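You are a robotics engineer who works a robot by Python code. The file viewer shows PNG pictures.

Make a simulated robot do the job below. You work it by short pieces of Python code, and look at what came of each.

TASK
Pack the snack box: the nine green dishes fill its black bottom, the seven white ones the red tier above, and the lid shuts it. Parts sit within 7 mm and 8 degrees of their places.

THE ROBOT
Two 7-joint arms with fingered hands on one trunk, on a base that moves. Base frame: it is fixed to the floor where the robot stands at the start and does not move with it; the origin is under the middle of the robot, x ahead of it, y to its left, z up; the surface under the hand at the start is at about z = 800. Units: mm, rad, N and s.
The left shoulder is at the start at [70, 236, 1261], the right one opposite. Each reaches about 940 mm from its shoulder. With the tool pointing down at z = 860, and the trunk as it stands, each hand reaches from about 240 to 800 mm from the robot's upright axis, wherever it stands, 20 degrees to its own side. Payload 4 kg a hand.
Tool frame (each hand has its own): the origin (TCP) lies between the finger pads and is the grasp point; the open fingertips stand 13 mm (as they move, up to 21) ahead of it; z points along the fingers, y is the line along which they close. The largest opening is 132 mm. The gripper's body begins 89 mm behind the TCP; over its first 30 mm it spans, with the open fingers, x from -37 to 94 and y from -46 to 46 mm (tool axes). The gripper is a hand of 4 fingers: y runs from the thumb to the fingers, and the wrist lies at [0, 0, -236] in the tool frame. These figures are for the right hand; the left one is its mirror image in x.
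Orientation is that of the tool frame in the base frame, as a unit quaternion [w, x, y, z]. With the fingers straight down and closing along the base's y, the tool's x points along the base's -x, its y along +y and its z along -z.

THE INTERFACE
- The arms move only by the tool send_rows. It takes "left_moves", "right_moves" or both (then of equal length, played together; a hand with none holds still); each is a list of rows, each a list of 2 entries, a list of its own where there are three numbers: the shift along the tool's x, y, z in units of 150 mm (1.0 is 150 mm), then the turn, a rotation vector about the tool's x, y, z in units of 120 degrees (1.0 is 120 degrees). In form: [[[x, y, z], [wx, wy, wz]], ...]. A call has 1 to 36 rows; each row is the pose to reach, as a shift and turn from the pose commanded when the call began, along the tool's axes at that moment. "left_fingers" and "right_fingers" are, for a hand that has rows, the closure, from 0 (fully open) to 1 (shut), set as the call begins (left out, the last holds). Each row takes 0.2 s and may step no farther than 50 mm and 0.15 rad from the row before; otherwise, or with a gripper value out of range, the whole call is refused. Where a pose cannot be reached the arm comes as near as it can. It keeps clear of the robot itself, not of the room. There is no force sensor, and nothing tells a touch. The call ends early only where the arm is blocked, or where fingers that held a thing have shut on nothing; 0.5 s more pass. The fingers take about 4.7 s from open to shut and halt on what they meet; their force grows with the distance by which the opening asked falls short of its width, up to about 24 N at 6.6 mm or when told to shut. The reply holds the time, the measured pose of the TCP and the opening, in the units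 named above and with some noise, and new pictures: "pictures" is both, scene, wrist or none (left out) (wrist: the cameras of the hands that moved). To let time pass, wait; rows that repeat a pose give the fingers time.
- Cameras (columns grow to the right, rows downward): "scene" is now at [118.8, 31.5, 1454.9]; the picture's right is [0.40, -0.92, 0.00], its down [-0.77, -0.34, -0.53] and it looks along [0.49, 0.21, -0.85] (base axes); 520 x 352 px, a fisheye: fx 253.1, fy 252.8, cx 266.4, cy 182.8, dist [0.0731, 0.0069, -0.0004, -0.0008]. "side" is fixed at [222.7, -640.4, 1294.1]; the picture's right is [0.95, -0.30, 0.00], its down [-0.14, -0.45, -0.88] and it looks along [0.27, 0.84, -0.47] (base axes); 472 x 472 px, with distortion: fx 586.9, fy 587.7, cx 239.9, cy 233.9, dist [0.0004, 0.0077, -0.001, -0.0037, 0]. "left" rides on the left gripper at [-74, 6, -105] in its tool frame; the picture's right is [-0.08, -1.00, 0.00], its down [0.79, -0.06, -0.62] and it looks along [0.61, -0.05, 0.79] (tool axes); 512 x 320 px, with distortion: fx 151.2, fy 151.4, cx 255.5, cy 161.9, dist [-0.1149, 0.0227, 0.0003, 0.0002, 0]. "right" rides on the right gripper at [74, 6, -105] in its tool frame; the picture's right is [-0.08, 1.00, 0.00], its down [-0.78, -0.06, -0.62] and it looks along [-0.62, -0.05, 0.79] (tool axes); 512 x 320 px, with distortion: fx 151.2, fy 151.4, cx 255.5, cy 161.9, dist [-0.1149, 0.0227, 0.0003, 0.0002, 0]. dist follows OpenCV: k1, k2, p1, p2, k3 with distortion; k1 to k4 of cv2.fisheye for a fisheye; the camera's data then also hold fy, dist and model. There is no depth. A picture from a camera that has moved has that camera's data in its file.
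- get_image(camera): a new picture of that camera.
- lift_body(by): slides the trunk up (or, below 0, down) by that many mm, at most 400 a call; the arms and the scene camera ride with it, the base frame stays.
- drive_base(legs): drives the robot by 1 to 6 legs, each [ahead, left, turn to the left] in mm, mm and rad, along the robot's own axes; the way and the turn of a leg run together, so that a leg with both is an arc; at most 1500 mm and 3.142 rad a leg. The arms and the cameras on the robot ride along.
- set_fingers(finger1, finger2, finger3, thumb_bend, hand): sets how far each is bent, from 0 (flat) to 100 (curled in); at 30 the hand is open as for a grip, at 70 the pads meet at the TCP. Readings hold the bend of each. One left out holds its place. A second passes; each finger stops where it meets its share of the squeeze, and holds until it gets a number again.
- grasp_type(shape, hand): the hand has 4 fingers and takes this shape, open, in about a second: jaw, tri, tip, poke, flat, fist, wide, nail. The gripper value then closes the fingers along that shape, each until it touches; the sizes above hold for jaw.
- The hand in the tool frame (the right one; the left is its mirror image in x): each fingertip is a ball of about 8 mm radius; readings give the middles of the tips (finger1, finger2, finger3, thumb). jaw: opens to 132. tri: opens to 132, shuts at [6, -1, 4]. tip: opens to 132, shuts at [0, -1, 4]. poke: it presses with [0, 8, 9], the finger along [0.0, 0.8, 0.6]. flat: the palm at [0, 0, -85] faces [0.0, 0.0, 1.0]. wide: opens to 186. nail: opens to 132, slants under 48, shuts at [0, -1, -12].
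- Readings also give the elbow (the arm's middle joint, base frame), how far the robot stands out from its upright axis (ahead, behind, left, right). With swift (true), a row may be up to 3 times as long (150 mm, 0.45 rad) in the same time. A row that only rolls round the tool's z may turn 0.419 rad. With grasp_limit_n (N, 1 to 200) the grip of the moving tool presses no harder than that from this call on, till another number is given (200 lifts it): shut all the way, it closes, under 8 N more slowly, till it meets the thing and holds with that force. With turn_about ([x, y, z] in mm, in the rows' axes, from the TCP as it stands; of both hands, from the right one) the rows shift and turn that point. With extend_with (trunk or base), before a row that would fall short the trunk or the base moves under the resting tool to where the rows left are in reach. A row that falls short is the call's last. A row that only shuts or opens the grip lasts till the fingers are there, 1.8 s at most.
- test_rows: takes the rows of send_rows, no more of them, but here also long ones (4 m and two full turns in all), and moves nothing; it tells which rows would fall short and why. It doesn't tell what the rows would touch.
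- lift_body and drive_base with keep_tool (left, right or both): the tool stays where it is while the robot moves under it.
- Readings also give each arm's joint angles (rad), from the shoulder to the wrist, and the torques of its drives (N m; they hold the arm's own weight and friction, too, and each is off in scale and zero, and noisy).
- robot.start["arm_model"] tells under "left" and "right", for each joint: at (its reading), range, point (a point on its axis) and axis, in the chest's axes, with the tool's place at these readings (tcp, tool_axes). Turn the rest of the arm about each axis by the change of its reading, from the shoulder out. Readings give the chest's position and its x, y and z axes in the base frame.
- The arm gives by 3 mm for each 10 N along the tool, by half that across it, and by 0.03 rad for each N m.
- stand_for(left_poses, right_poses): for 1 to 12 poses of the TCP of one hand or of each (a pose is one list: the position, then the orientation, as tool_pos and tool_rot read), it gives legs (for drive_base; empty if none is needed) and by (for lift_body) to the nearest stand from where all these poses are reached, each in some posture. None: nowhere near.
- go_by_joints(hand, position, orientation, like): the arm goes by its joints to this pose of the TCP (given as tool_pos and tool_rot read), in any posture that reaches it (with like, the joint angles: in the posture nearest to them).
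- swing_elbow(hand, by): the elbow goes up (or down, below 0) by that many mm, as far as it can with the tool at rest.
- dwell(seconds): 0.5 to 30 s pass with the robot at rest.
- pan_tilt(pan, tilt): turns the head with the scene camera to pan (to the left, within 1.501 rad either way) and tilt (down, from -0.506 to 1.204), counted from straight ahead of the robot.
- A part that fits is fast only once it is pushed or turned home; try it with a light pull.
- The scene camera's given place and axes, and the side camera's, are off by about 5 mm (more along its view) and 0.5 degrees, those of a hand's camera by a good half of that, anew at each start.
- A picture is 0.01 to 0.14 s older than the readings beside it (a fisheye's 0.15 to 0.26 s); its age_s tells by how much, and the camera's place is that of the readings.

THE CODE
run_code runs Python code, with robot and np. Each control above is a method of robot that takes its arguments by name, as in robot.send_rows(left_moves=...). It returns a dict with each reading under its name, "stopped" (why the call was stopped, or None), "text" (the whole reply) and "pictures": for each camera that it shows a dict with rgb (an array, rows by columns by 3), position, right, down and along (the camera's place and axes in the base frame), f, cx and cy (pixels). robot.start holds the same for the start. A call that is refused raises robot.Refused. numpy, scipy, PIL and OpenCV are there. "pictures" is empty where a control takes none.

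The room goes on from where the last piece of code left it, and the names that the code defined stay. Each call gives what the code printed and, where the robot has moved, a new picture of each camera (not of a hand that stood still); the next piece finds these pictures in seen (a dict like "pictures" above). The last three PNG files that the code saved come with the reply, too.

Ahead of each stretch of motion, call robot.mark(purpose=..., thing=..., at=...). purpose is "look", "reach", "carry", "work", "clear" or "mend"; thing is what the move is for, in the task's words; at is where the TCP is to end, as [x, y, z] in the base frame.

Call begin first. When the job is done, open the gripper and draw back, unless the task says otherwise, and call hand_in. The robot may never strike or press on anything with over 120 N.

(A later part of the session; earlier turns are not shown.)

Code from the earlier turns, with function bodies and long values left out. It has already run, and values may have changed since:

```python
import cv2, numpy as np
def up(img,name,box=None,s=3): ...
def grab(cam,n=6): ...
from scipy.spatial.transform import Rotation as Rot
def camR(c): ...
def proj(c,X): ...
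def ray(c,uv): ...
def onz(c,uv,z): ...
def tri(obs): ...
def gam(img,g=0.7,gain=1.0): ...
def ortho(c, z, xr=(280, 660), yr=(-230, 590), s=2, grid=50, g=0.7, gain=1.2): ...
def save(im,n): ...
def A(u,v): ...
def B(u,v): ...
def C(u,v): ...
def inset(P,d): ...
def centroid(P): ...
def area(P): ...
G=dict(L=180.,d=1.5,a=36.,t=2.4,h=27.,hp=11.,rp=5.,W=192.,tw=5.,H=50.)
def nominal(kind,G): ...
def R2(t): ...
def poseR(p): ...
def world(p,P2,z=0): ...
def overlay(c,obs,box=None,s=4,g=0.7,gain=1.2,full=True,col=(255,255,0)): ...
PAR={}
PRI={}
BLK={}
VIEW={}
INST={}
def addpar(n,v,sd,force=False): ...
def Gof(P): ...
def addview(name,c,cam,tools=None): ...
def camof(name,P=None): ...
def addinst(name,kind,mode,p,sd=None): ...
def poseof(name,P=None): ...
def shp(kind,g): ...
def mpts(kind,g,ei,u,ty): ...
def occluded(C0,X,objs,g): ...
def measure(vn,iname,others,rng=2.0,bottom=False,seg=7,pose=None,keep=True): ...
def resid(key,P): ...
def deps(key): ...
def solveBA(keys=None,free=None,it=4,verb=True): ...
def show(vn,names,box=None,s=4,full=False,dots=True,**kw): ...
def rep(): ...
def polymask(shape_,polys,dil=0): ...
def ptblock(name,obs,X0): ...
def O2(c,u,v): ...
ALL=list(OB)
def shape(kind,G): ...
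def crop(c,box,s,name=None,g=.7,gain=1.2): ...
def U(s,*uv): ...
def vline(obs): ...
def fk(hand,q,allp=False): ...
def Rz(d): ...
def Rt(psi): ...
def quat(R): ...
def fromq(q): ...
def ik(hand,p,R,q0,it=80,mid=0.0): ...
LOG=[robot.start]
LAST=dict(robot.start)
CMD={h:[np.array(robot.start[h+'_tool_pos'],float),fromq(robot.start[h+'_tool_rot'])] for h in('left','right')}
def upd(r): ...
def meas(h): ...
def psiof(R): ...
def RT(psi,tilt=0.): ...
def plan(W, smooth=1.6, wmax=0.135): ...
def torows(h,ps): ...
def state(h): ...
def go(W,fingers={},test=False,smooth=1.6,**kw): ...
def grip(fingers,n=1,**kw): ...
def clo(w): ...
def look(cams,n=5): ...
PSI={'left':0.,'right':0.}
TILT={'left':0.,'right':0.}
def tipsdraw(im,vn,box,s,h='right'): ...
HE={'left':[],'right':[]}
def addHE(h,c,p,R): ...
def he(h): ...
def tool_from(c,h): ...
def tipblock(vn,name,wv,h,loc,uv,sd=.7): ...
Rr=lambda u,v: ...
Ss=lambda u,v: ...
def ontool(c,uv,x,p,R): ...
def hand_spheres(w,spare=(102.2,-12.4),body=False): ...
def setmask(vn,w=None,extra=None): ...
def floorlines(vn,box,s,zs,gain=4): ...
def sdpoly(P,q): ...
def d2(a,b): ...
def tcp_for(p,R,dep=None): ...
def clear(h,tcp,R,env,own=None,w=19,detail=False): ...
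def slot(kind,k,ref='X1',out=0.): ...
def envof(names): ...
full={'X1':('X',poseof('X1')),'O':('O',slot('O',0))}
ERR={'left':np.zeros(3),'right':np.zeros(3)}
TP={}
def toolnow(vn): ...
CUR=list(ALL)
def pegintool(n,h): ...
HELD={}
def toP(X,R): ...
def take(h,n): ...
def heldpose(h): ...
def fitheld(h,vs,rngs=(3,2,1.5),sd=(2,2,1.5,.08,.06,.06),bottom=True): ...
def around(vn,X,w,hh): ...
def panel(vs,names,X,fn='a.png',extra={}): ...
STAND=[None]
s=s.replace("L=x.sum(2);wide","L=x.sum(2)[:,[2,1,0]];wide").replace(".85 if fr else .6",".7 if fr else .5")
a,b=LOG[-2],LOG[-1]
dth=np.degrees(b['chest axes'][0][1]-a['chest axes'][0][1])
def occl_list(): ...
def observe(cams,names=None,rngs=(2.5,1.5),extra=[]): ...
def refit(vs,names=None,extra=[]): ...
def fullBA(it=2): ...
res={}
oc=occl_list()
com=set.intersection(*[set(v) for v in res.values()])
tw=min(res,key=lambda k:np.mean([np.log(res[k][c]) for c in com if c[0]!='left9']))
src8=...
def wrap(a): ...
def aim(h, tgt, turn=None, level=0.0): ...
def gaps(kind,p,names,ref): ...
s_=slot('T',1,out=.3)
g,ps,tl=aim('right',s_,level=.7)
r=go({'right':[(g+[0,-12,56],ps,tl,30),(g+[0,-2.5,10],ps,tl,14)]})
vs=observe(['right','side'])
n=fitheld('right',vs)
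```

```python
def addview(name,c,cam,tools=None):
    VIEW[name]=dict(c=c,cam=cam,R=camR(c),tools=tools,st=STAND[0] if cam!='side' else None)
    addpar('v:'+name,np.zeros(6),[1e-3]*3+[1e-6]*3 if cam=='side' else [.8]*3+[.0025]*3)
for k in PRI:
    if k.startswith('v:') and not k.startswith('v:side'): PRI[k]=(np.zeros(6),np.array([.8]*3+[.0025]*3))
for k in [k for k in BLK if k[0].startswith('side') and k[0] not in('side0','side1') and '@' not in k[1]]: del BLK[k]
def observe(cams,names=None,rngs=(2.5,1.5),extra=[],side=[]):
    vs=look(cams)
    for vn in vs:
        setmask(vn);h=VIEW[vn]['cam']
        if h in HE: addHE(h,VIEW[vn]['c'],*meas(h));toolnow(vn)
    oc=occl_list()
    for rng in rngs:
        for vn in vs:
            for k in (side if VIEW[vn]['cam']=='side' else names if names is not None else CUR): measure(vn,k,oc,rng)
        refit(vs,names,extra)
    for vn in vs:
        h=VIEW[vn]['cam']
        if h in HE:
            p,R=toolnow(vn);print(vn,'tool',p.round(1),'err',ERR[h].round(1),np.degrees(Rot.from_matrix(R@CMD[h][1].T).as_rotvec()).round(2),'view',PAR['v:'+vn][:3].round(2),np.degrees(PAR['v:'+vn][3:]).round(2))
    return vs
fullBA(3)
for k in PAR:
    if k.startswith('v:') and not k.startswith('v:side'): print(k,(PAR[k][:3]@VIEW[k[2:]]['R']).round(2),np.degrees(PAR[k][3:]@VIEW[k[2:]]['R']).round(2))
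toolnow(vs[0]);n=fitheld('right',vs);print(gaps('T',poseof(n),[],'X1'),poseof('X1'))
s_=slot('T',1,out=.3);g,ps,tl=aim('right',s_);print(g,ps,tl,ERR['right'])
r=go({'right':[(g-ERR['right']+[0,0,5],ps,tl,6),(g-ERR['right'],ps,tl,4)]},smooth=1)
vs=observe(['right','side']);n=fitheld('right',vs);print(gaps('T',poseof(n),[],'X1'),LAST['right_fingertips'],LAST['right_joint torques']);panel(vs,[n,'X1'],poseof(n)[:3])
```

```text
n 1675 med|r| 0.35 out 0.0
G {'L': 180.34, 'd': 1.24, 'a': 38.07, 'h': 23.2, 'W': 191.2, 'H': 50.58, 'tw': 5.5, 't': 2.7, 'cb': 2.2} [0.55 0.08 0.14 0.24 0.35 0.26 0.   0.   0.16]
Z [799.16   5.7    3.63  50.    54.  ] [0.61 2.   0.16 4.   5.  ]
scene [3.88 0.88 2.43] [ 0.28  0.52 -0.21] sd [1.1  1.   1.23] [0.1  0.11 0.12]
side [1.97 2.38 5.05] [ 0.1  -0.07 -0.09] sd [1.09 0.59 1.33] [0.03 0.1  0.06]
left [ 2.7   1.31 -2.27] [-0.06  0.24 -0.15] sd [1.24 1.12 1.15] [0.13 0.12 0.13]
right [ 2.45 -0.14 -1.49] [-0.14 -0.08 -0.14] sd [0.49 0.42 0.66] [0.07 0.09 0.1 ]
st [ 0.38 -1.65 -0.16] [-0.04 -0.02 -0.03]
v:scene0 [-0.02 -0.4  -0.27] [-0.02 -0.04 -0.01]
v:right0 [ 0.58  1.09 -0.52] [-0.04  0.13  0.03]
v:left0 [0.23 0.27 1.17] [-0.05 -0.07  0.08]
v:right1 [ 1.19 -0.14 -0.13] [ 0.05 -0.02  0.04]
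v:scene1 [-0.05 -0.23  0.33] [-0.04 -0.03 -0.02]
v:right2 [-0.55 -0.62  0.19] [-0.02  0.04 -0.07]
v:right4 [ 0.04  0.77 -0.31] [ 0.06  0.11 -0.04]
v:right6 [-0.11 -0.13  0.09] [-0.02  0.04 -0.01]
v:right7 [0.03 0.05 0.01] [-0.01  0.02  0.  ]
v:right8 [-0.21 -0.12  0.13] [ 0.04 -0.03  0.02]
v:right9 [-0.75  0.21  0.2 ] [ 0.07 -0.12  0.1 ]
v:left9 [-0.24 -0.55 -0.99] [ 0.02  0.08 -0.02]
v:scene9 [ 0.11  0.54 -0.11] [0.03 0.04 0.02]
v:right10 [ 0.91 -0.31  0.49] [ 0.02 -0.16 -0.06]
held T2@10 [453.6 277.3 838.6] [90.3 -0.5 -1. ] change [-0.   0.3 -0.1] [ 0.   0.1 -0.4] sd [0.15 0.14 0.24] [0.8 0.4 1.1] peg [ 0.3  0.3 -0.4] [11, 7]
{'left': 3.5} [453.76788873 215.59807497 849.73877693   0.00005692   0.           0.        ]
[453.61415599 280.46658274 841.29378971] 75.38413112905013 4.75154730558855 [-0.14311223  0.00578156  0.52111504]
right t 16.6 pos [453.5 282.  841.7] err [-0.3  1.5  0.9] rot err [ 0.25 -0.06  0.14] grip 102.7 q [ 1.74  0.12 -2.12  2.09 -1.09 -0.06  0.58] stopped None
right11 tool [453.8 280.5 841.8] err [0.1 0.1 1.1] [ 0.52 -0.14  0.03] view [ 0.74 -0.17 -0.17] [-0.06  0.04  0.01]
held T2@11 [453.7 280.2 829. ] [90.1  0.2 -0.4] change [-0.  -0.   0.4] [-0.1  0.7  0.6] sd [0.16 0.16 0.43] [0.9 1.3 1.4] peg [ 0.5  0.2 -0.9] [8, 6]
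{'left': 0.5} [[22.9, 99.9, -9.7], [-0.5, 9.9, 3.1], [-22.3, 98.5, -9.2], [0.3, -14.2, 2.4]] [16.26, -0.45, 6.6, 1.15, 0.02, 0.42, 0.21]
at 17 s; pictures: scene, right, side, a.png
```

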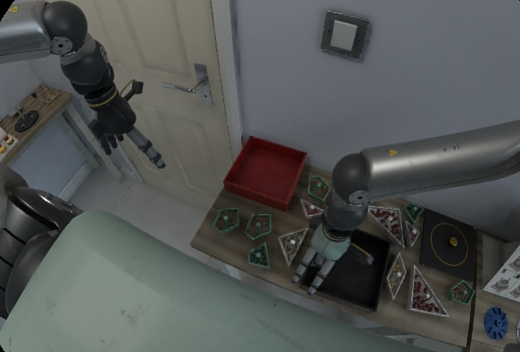

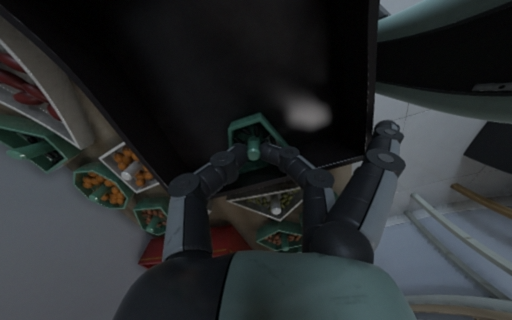

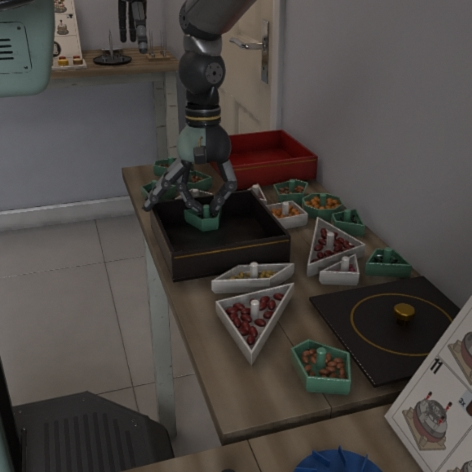

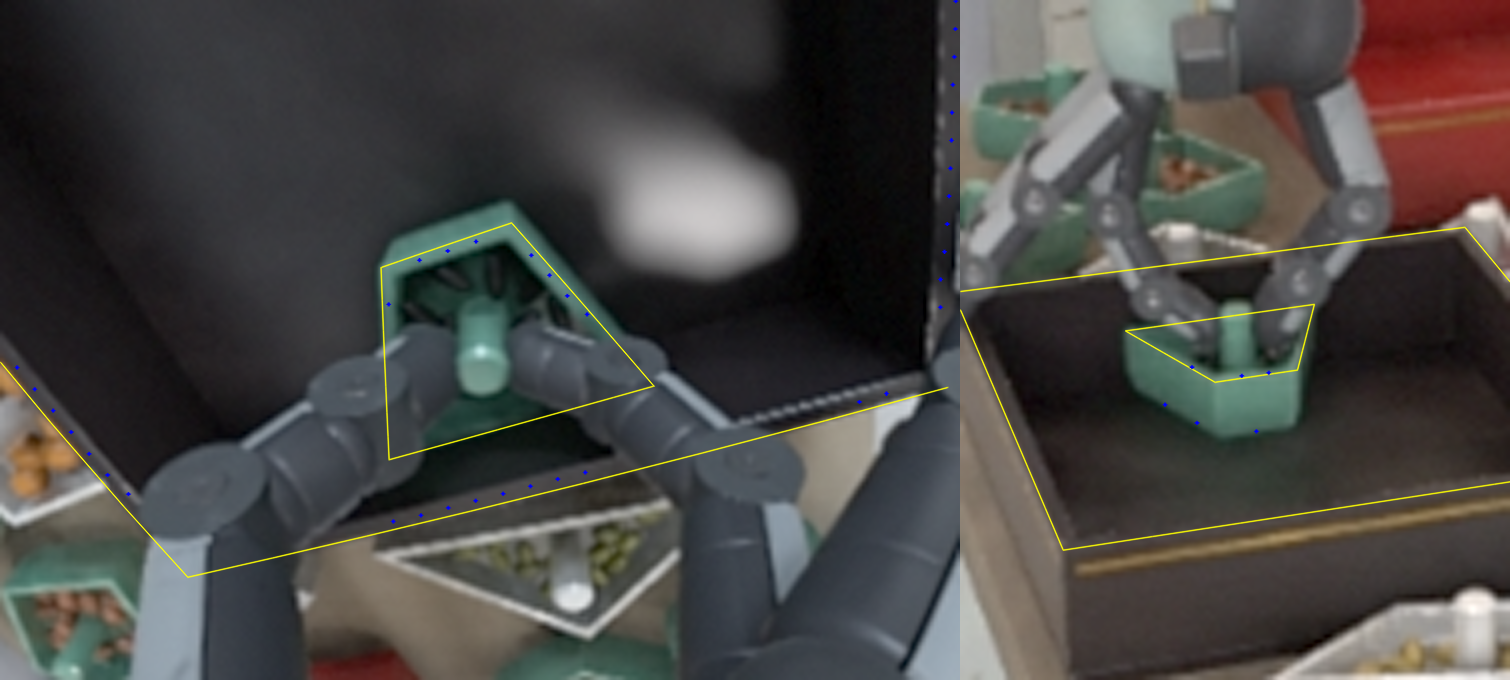

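```python
r=go({'right':[(CMD['right'][0]+[0,-.4,-1.5],ps,tl,3)]},smooth=.5);print(LAST['right_fingertips'],LAST['right_joint torques'])
robot.mark(purpose='clear',thing='green trapezoid dish',at=[454.,280.,900.])
def fing(h,f2=None,th=None,f1=None,f3=None):
    a={k:float(v) for k,v in dict(finger1=f1,finger2=f2,finger3=f3,thumb_bend=th).items() if v is not None}
    r=upd(robot.set_fingers(hand=h,**a));print('fingers',LAST[h+'_bend'],LAST[h+'_fingertips'],'pos',LAST[h+'_tool_pos'],r['stopped']);return r
fing('right',63,63)
def drop(h,new,mode):
    o=heldpose(h);addinst(new,new[0],mode,o,[3,3,.06]);CUR.append(new);del HELD[h]
drop('right','T2b','box')
vs=observe(['right','side'],side=['T2b'],extra=['Z'],rngs=(3,2,1.5));print(poseof('T2b'),PAR['Z'],gaps('T',poseof('T2b'),[],'X1'),pegintool('T2b','right'));panel(vs,['T2b','X1'],poseof('T2b')[:3])
```

```text
right t 17.0 pos [453.6 281.9 841.4] err [-0.2  1.8  2.1] rot err [ 0.41 -0.08  0.14] grip 102.7 q [ 1.74  0.12 -2.12  2.09 -1.09 -0.06  0.58] stopped None
[[23.6, 100.1, -10.0], [-0.5, 9.9, 3.1], [-22.3, 98.5, -9.2], [0.3, -14.2, 2.4]] [16.21, 0.57, 5.35, 0.75, -0.13, 0.28, 0.18]
fingers [0.0, 64.0, 0.0, 64.0] [[23.5, 103.0, -13.0], [-0.1, 19.2, 2.8], [-23.5, 103.4, -12.6], [0.0, -18.3, 3.5]] pos [453.8, 281.4, 841.1] None
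right12 tool [454.9 280.2 841.3] err [1.2 0.1 2. ] [ 0.49 -0.21  0.01] view [-0.4   0.53  0.13] [-0.16 -0.06 -0.03]
[457.00218171 280.77720443 827.63500523   1.59578065   0.           0.        ] [799.14844959   5.28540454   0.          50.          54.        ] {'left': -0.8} [-1.1 -1.9 -0.1]
at 18 s; pictures: scene, right, side, a.png
```

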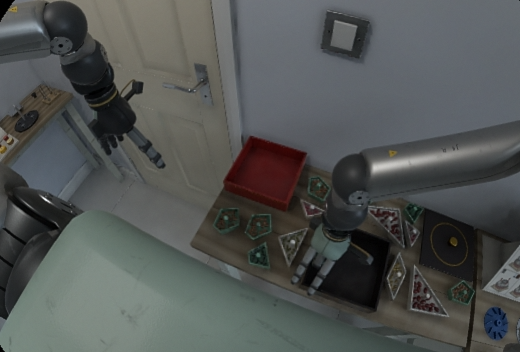

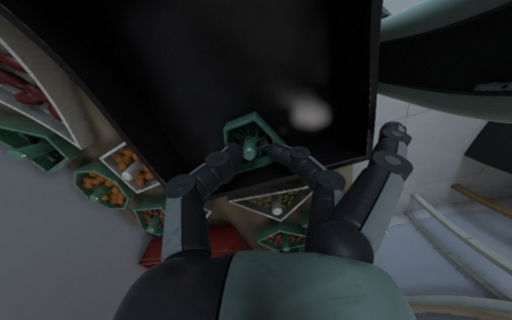

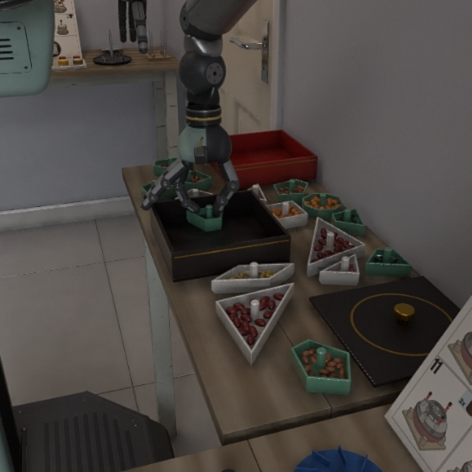

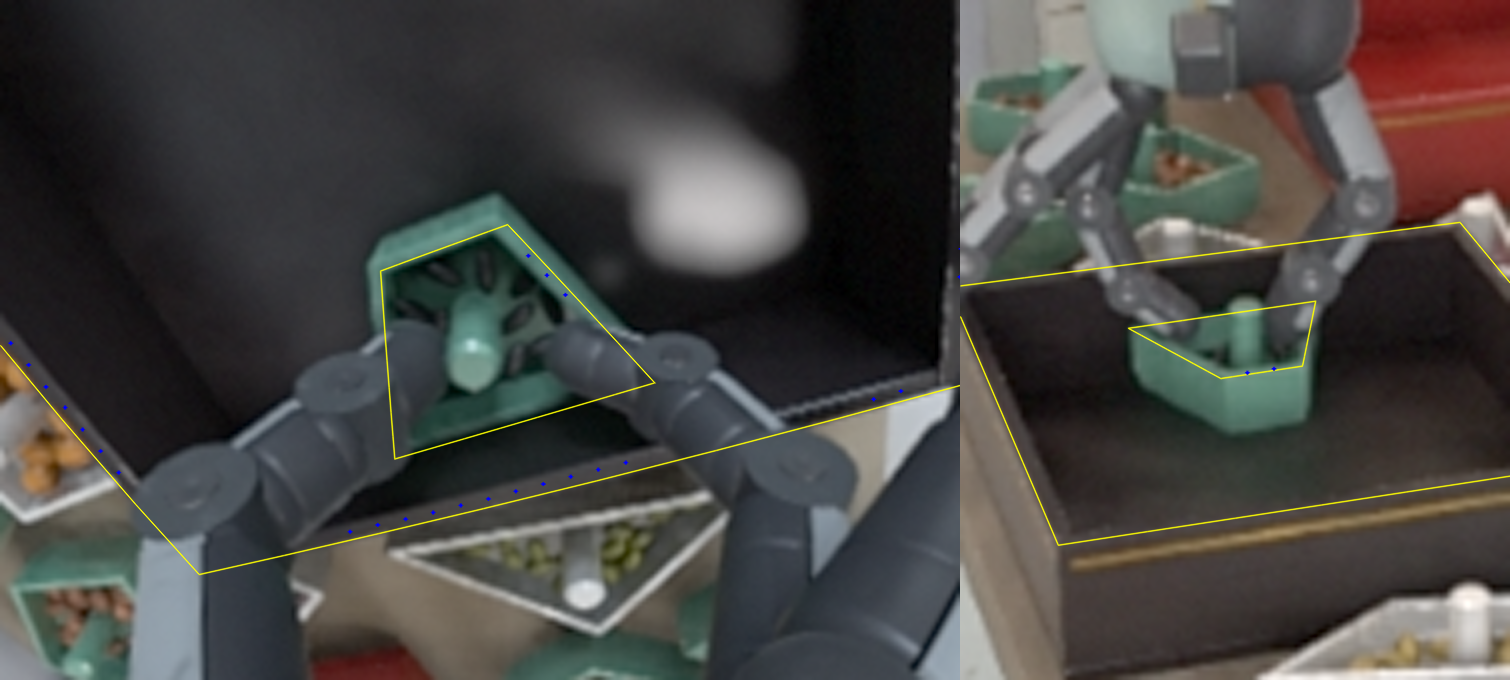

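```python
PAR['Z'][1]=5.7;PAR['Z'][2]=3.7
def relocate(n,vs,R_=3.,yaws=(0,),rngs=(2,1.5)):
    base=PAR['o:'+n].copy();best=None;oc=occl_list();fr=INST[n]['mode']=='free';iy=3 if fr else 2
    oc=[o for o in oc if not(fr and o.startswith('held'))]
    for dy_ in yaws:
      for d in [(0,0)]+[(R_*np.cos(t),R_*np.sin(t)) for t in np.arange(6)*np.pi/3]:
        PAR['o:'+n][:]=base;PAR['o:'+n][:2]+=d;PAR['o:'+n][iy]+=np.radians(dy_)
        for rng in rngs:
            for vn in vs: measure(vn,n,oc,rng,bottom=VIEW[vn]['cam']=='side')
            solveBA([(v,n) for v in vs],['o:'+n],it=2,verb=False)
        sc=sum(np.exp(-resid((v,n),PAR)**2/4).sum() for v in vs if (v,n) in BLK)
        if best is None or sc>best[0]: best=(sc,PAR['o:'+n].copy(),{v:BLK.get((v,n)) for v in vs})
    PAR['o:'+n][:]=best[1]
    for v,b in best[2].items():
        BLK.pop((v,n),None)
        if b: BLK[(v,n)]=b
    return round(best[0],1)
print(relocate('T2b',vs));fullBA();toolnow(vs[0])
print(poseof('T2b'),slot('T',1),gaps('T',poseof('T2b'),[],'X1'),pegintool('T2b','right'),TP['right'][0]);panel(vs,['T2b','X1'],poseof('T2b')[:3])
ims=[crop(VIEW[v]['c'],(215,105,305,185),6,gain=2) for v in('right11','right12')]
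ims2=[crop(VIEW[v]['c'],(178,185,232,233),10,gain=2) for v in('side11','side12')]
save(np.vstack([np.hstack(ims),np.hstack(ims2)]),'b.png')
```

```text
11.5
n 2000 med|r| 0.34 out 0.0
G {'L': 180.78, 'd': 1.33, 'a': 38.15, 'h': 23.17, 'W': 191.24, 'H': 50.54, 'tw': 5.5, 't': 2.7, 'cb': 2.19} [0.52 0.07 0.12 0.23 0.33 0.25 0.   0.   0.16]
Z [799.22   6.65   3.66  50.    54.  ] [0.59 0.31 0.15 4.   5.  ]
scene [4.   1.07 2.22] [ 0.29  0.5  -0.23] sd [1.05 0.98 1.2 ] [0.1  0.11 0.12]
side [2.13 2.48 5.16] [ 0.11 -0.09 -0.11] sd [1.05 0.57 1.3 ] [0.03 0.09 0.05]
left [ 2.58  1.49 -2.27] [-0.08  0.25 -0.18] sd [1.17 1.08 1.13] [0.13 0.12 0.12]
right [ 2.45 -0.17 -1.49] [-0.18 -0.06 -0.17] sd [0.47 0.41 0.64] [0.06 0.08 0.1 ]
st [ 0.12 -1.43 -0.1 ] [-0.03 -0.03 -0.03]
[457.70032378 278.02159039 829.03794175   1.61144985   0.           0.        ] [453.53313088 279.9475536  829.03794175   1.57129613   0.           0.        ] {'left': 1.6} [ 1.5 -3.5 -1.3] [454.68198094 280.28062892 841.3023855 ]
at 18 s; pictures: a.png, b.png
```

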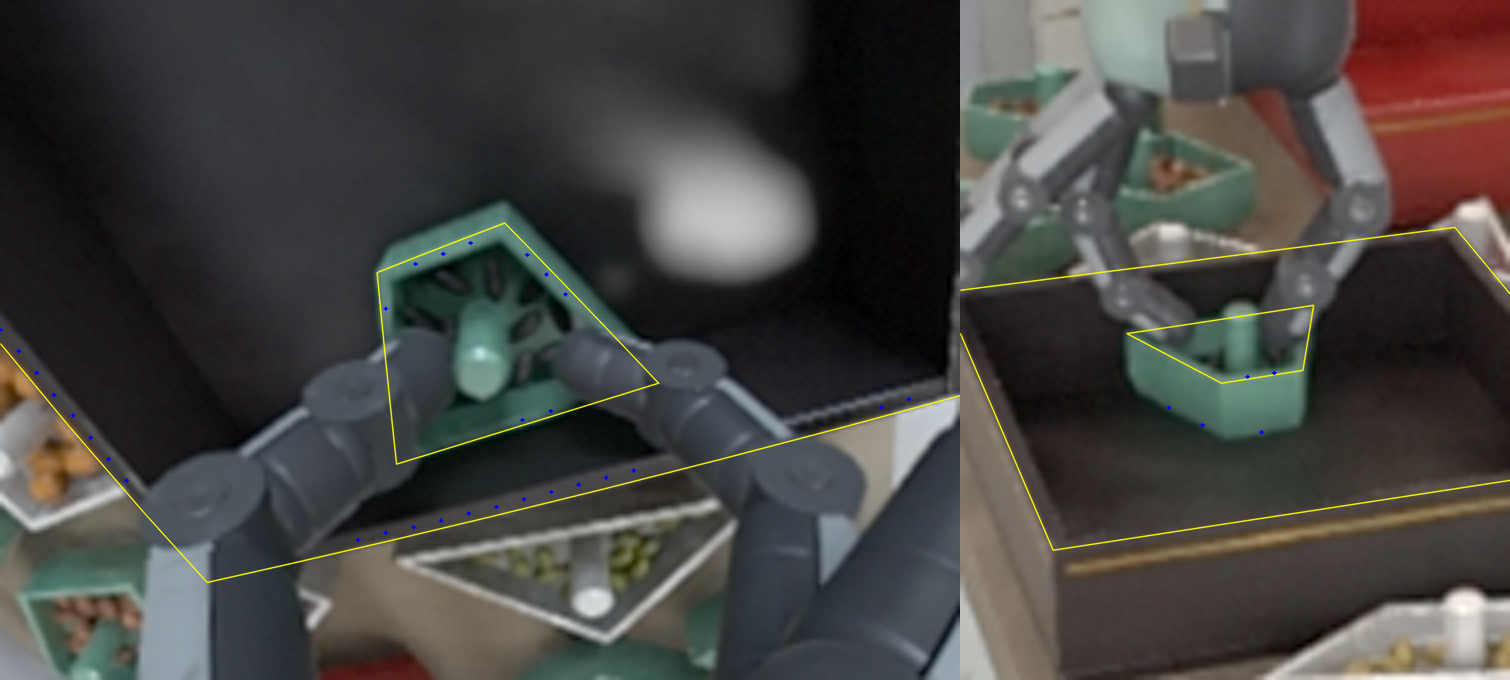

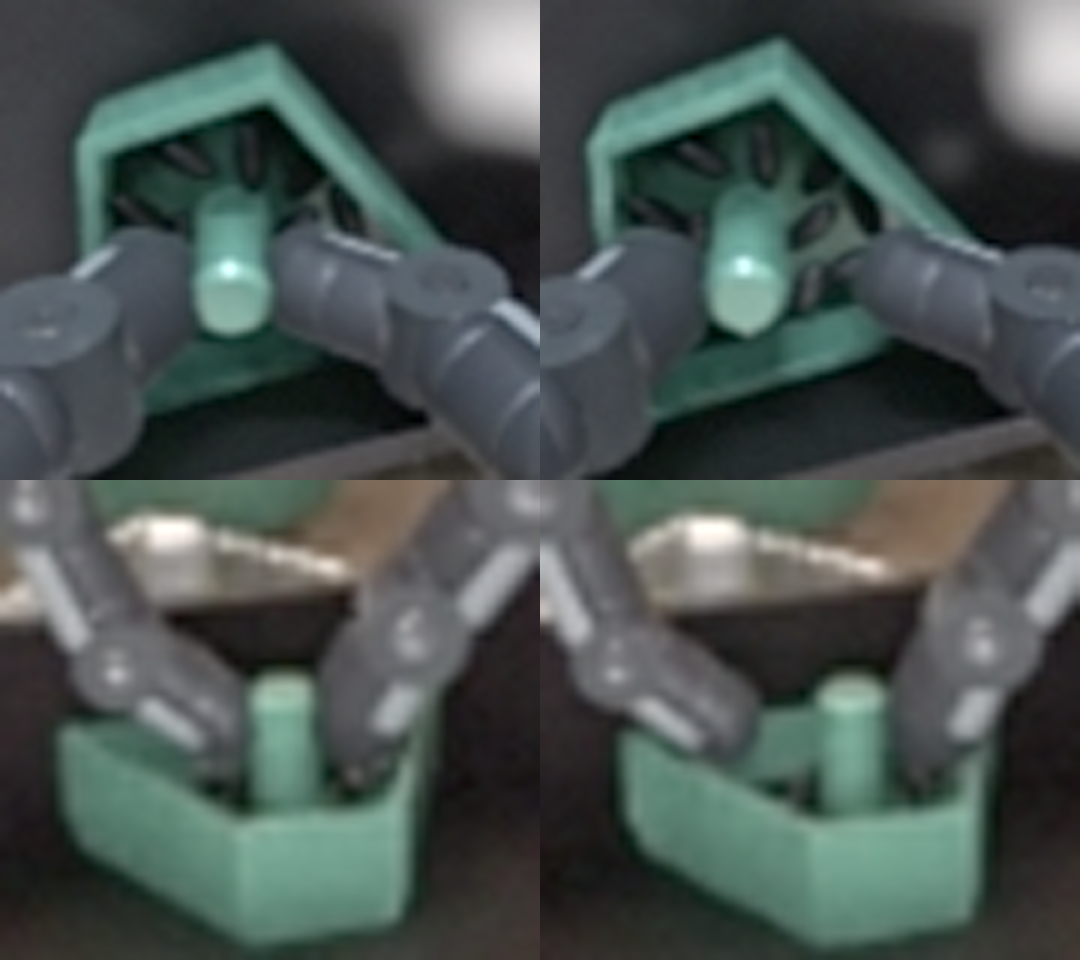

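```python
s_=slot('T',1,out=.3)
robot.mark(purpose='mend',thing='green trapezoid dish',at=[float(s_[0]),float(s_[1]),843.])
p,R=TP['right']
r=go({'right':[(CMD['right'][0]+R@[1.2,0,0]+[0,0,3.6],ps,tl,4)]},smooth=.5,grasp_limit_n=8)
fing('right',71,67,0,0)
vs=observe(['right','side'],names=[n for n in CUR if n!='T2b'])
take('right','T2b');HELD['right']['t'][1]=0;HELD['right']['n']='T2'
n=fitheld('right',vs);print(gaps('T',poseof(n),[],'X1'),LAST['right_joint torques']);panel(vs,[n,'X1'],poseof(n)[:3])
```

```text
right t 19.1 pos [451.  279.2 845. ] err [-2.5  0.3  2. ] rot err [ 0.41 -0.08  0.14] grip 111.0 q [ 1.74  0.13 -2.11  2.1  -1.1  -0.06  0.58] stopped None
fingers [0.0, 68.0, 0.0, 67.0] [[23.5, 103.0, -13.0], [-0.4, 12.2, 5.1], [-22.1, 102.8, -12.5], [0.2, -14.7, 3.9]] pos [451.0, 279.3, 845.0] None
right13 tool [452.7 278.7 844.2] err [-0.7 -0.2  1.3] [ 0.51 -0.11  0.04] view [-0.43  0.72  0.84] [-0.06  0.01 -0.03]
held T2@13 [451.9 279.  829.1] [94.3 -0.1 -0.7] change [-1.  -0.3  0. ] [ 2.  -0.1 -0.7] sd [0.14 0.16 0.4 ] [0.8 1.3 1.1] peg [-0.1  1.   1.5] [9, 7]
{'left': -0.5} [15.8, -0.37, 5.63, 0.1, -0.23, 0.11, 0.16]
at 20 s; pictures: scene, right, side, a.png
```

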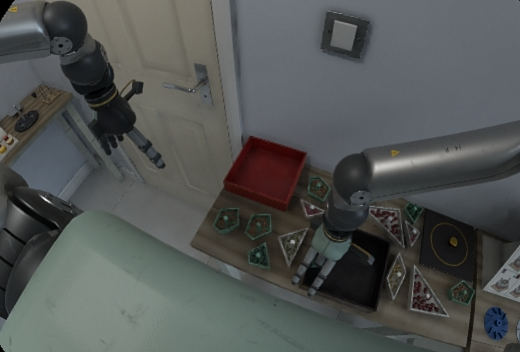

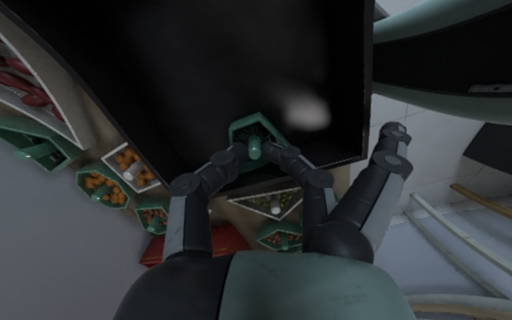

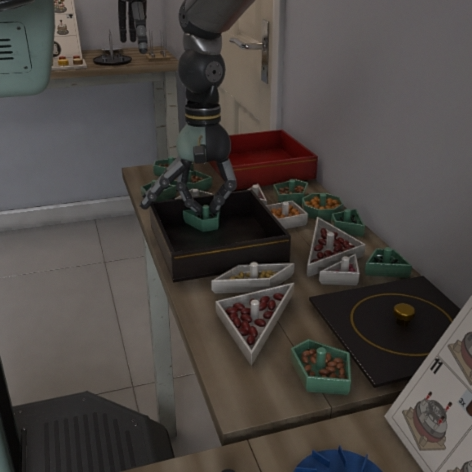

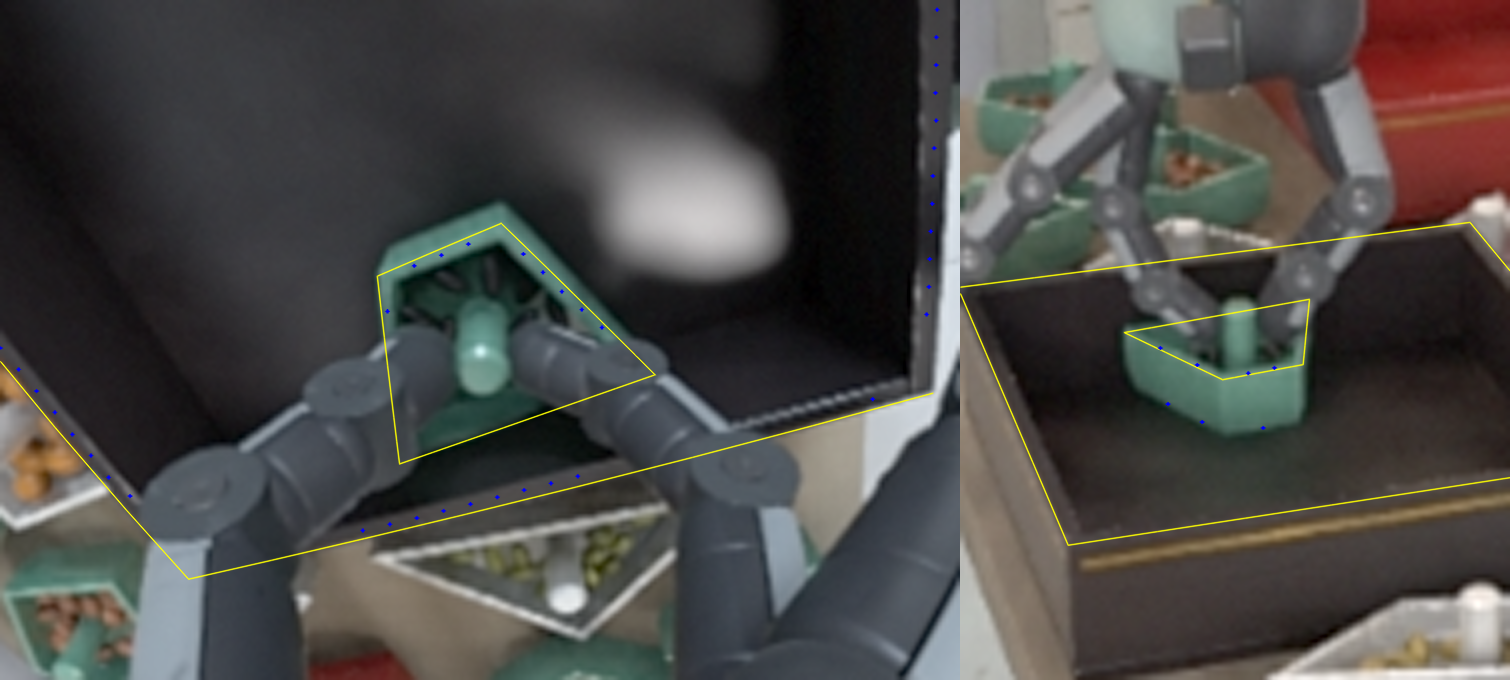

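```python
s_=slot('T',1,out=.2);g,ps,tl=aim('right',s_);print(g,ps,tl,ERR['right'])
r=go({'right':[(g-ERR['right']+[0,0,.3],ps,tl,3)]},smooth=1)
vs=observe(['right','side']);n=fitheld('right',vs);print(s_[:3],gaps('T',poseof(n),[],'X1'),LAST['right_fingertips']);panel(vs,[n,'X1'],poseof(n)[:3])
```

```text
[454.12433576 279.87592197 844.19515394] 71.11017855035496 4.75154730558855 [-0.7136107  -0.16034419  1.27001369]
right t 21.2 pos [454.7 281.2 844.6] err [-0.1  1.2  1.4] rot err [ 0.34  0.14 -0.02] grip 106.9 q [ 1.73  0.13 -2.1   2.09 -1.1  -0.05  0.64] stopped None
right14 tool [454.8 280.1 843.8] err [-0.1  0.1  0.6] [0.37 0.02 0.03] view [-0.27  0.03  0.94] [-0.09 -0.08 -0.01]
held T2@14 [454.5 280.2 828.8] [90.6  0.2 -1.2] change [ 0.6 -0.2  0.2] [ 0.6  0.5 -0.6] sd [0.14 0.16 0.41] [0.7 1.2 1.2] peg [0.  0.5 1.3] [9, 7]
[453.53137072 280.13636545 829.03794175] {'left': 0.4} [[23.5, 103.0, -13.0], [-0.6, 11.3, 5.6], [-22.1, 102.8, -12.5], [0.2, -14.7, 3.9]]
at 21 s; pictures: scene, right, side, a.png
```

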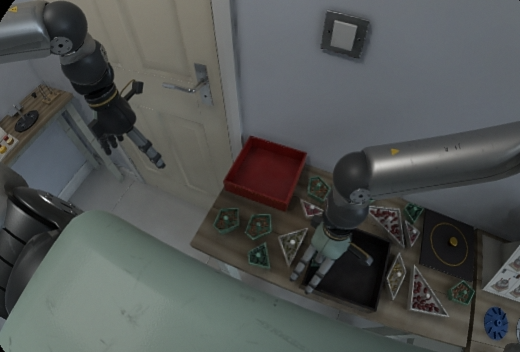

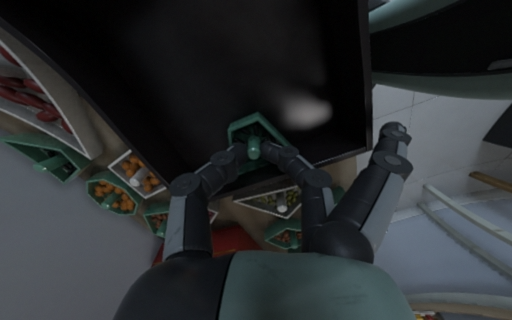

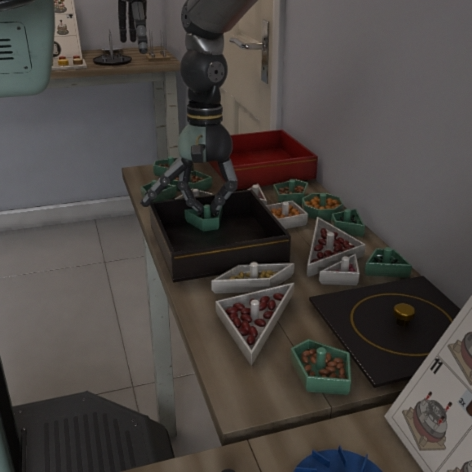

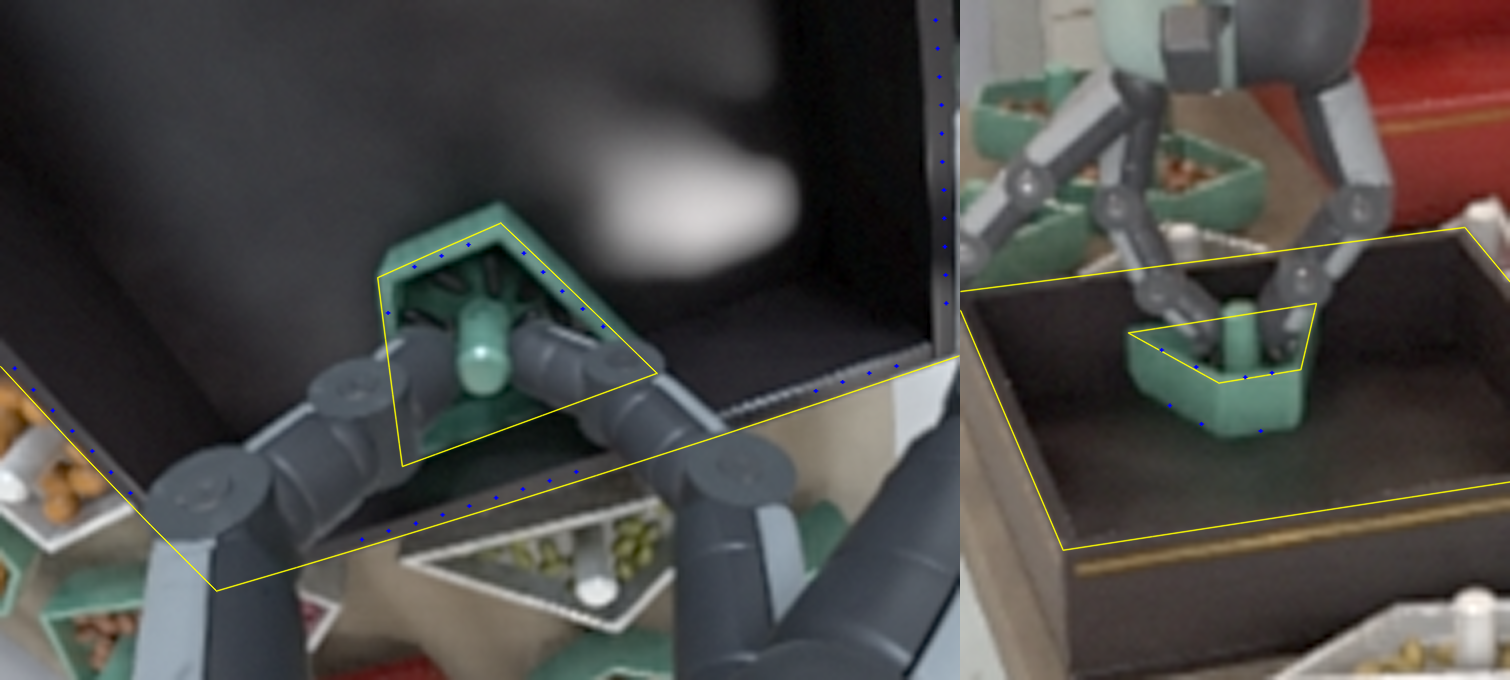

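```python
robot.mark(purpose='clear',thing='green trapezoid dish',at=[454.,280.,900.])
fing('right',63,64.8)
drop('right','T2c','box')
vs=observe(['right','side'],names=[n for n in CUR if n!='T2c']);print(relocate('T2c',vs,2))
def rp(n,ref='X1',others=[]):
    o=poseof(n);print(n,o[:3].round(1),np.degrees(o[3:]).round(1),gaps(INST[n]['kind'],o,[k for k in others if k!=n],ref))
rp('T2c');print(pegintool('T2c','right'));panel(vs,['T2c','X1'],poseof('T2c')[:3])
```

```text
fingers [0.0, 64.0, 0.0, 64.0] [[23.5, 103.0, -13.0], [0.0, 18.4, 5.3], [-22.1, 102.8, -12.5], [-0.2, -19.9, 4.0]] pos [454.4, 281.5, 844.6] None
right15 tool [454.5 280.4 843.9] err [-0.3  0.4  0.6] [ 0.37 -0.02  0.12] view [-0.23  0.09  0.98] [-0.09 -0.08 -0.01]
13.5
T2c [455.5 279.3 829. ] [90.6  0.   0. ] {'left': 1.3}
[ 0.7 -1.3  1.2]
at 22 s; pictures: scene, right, side, a.png
```

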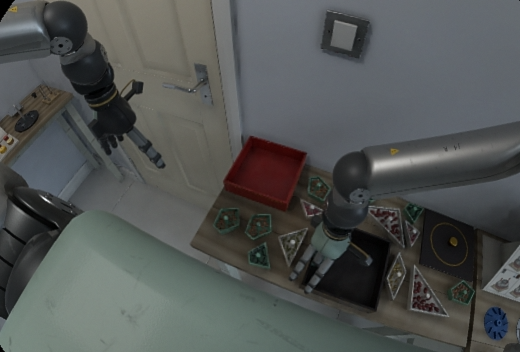

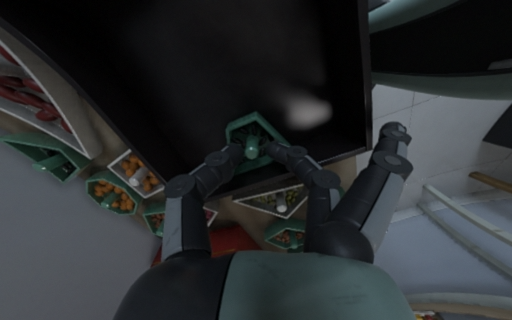

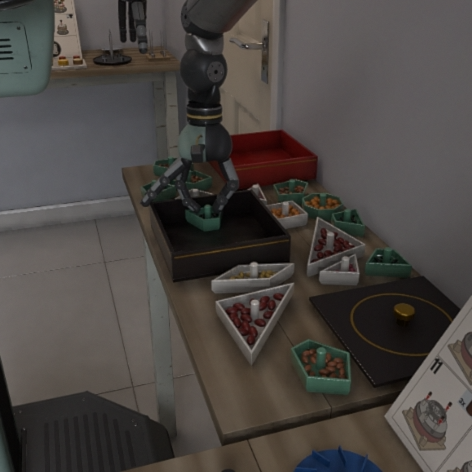

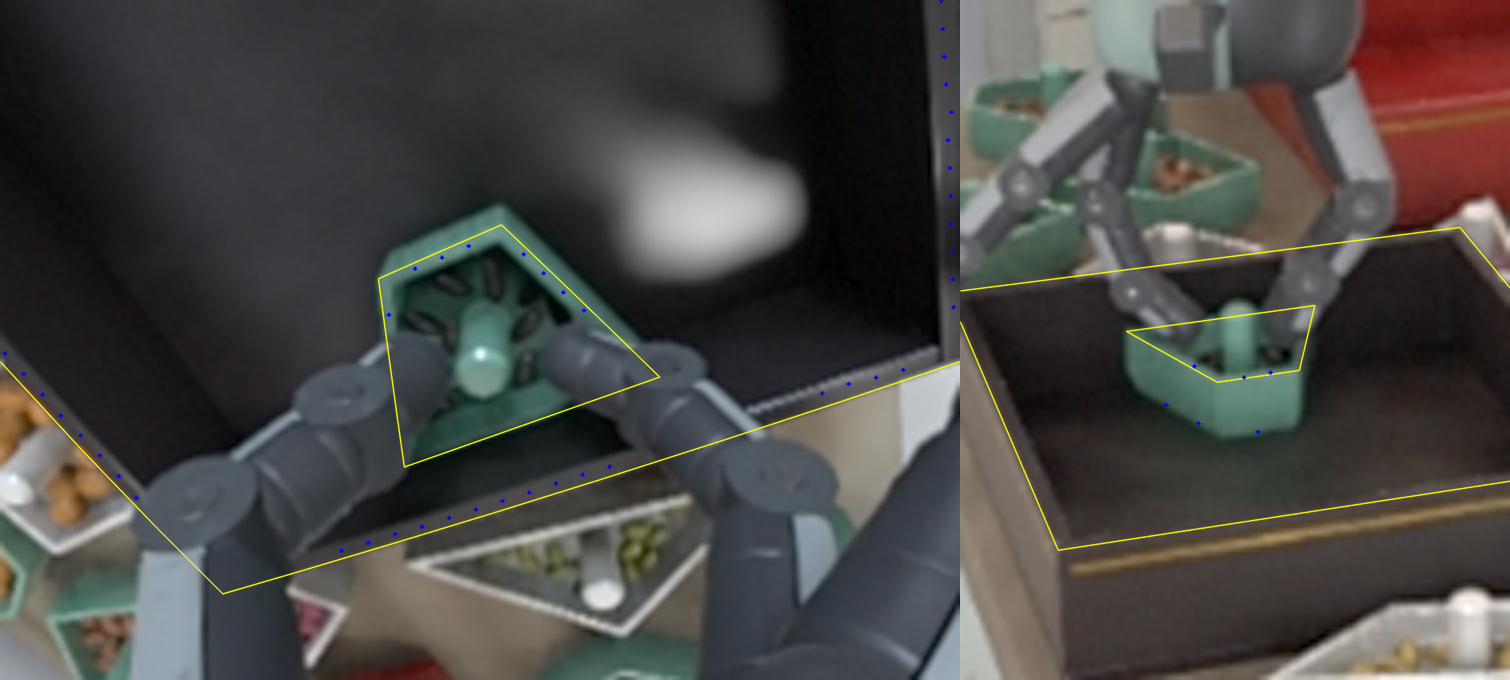

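```python
DEP=3.3
src9=r'''
def hand_spheres(w,spare=(103,-12.8),body=False,_f=hand_spheres): return _f(w,spare,body)
def reach(h,n,psi,tilt,label,zs=885,via=[],test=False,up=16):
    R=RT(psi,tilt);g=tcp_for(poseof(n),R);c=CMD[h][0];W=[]
    if c[2]<zs-12: W+=[(c+[0,0,up],PSI[h],TILT[h],9),(np.r_[c[:2],zs-6],PSI[h],TILT[h],20)]
    W+=via
    d=g[:2]-(W[-1][0][:2] if W else c[:2]);d/=np.linalg.norm(d)
    W+=[(np.r_[g[:2]-d*6,zs],psi,tilt,38),(g+[0,0,20],psi,tilt,16)]
    if test: return go({h:W+[(g,psi,tilt,8)]},test=True)
    robot.mark(purpose='reach',thing=label,at=g.round(1).tolist())
    go({h:W});return observe([h,'side','scene'],side=[k for k in CUR if INST[k]['mode'] in('box','tier')])
def descend(h,n,tol=(.9,1.8,.9)):
    for i in range(3):
        p,R=TP[h];g=tcp_for(poseof(n),R);e=(g-p)@R
        if i and (np.abs(e)<tol).all(): break
        if i==2: print('still off',e);break
        t=CMD[h][0]+g-p
        go({h:[(t+[0,0,10],PSI[h],TILT[h],8),(t,PSI[h],TILT[h],5)] if i==0 else [(t,PSI[h],TILT[h],3)]},smooth=1)
        vs=observe([h]);print(' peg',pegintool(n,h),LAST[h+'_fingertips'][1::2])
    return vs
'''
exec(src9)
for k in range(4): full['T%d'%k]=('T',slot('T',k));full['P%d'%k]=('P',slot('P',k))
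full['O']=('O',slot('O',0));full['X1']=('X',poseof('X1'))
for kind,rels in(('T',(-35,-30,-20,-10,0,10,20,30,40)),('P',(-45,-30,30,45,60,90,120,135)),('O',(0,10,20,30,45))):
    p=slot(kind,0);print(kind,[(rel,clear('right',tcp_for(p,RT(rel,0)),RT(rel,0),full,kind+'0' if kind!='O' else 'O')[0]) for rel in rels])
pp=np.degrees(poseof('P4')[3])+135;print(pp,clear('right',tcp_for(poseof('P4'),RT(pp)),RT(pp),envof(CUR),'P4'))
reach('right','P4',pp,0,'',test=True)
```

```text
T [(-35, -1.6), (-30, 0.6), (-20, 3.0), (-10, 3.3), (0, 2.1), (10, -0.8), (20, -1.0), (30, 0.6), (40, -1.0)]
P [(-45, 3.2), (-30, -1.6), (30, -1.6), (45, 3.2), (60, -0.1), (90, 0.3), (120, 3.4), (135, 7.3)]
O [(0, 2.1), (10, -0.8), (20, -1.0), (30, 0.6), (45, -1.0)]
20.484994505388443 (15.4, 'poster', 1)
20 rows every row is in reach
right fingertips at the last pose, as now bent (base frame): [[429.0, -48.0, 849.0], [480.0, -120.0, 831.0], [472.0, -32.0, 849.0], [493.0, -156.0, 832.0]]
at 22 s; pictures: scene, side
```

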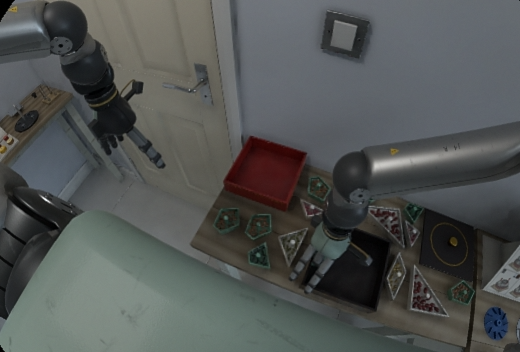

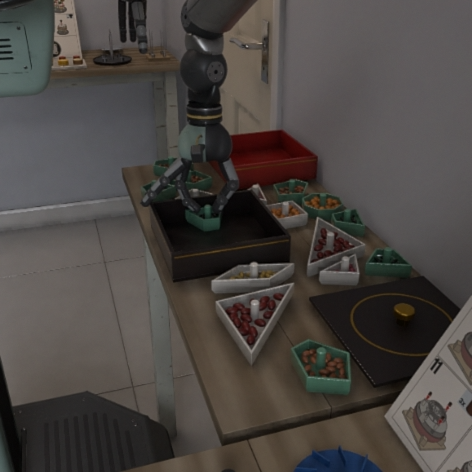

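```python
vs=reach('right','P4',pp,0,'green pentagon dish');rp('T2c');print(poseof('P4'),pegintool('P4','right'))
v0=vs
if np.abs(pegintool('P4','right')-[0,0,21.3]).max()<4:
    vs=descend('right','P4')
panel([v0[0],vs[0]],['P4'],poseof('P4')[:3])
```

```text
right t 26.9 pos [ 485.4 -137.9  856.4] err [-1.4 -0.  -1. ] rot err [ 0.13 -0.09  0.02] grip 112.0 q [ 1.88  1.45 -2.22  1.99 -1.25 -0.1   0.15] stopped None
right16 tool [ 485.9 -137.7  856.9] err [-0.9  0.2 -0.5] [ 0.08 -0.07 -0.08] view [1.35 0.14 0.43] [-0.01 -0.   -0.02]
T2c [455.7 279.2 829. ] [89.7  0.   0. ] {'left': 1.5}
[ 486.87731766 -137.91211732  822.39283923   -1.99878151    0.            0.        ] [-0.8 -0.6 20.8]
right t 28.2 pos [ 488.1 -136.8  836.6] err [ 0.3  1.3 -1.3] rot err [ 0.13 -0.09  0.02] grip 112.0 q [ 1.83  1.42 -2.23  1.96 -1.18 -0.12  0.14] stopped None
right17 tool [ 487.1 -137.7  837.2] err [-0.7  0.4 -0.7] [ 0.07 -0.12 -0.07] view [ 0.75 -0.46 -0.18] [ 0.13  0.02 -0.01]
 peg [ 0.2 -0.2  1.1] [[-0.1, 19.4, 4.7], [-0.2, -19.9, 4.0]]
at 28 s; pictures: scene, right, side, a.png
```

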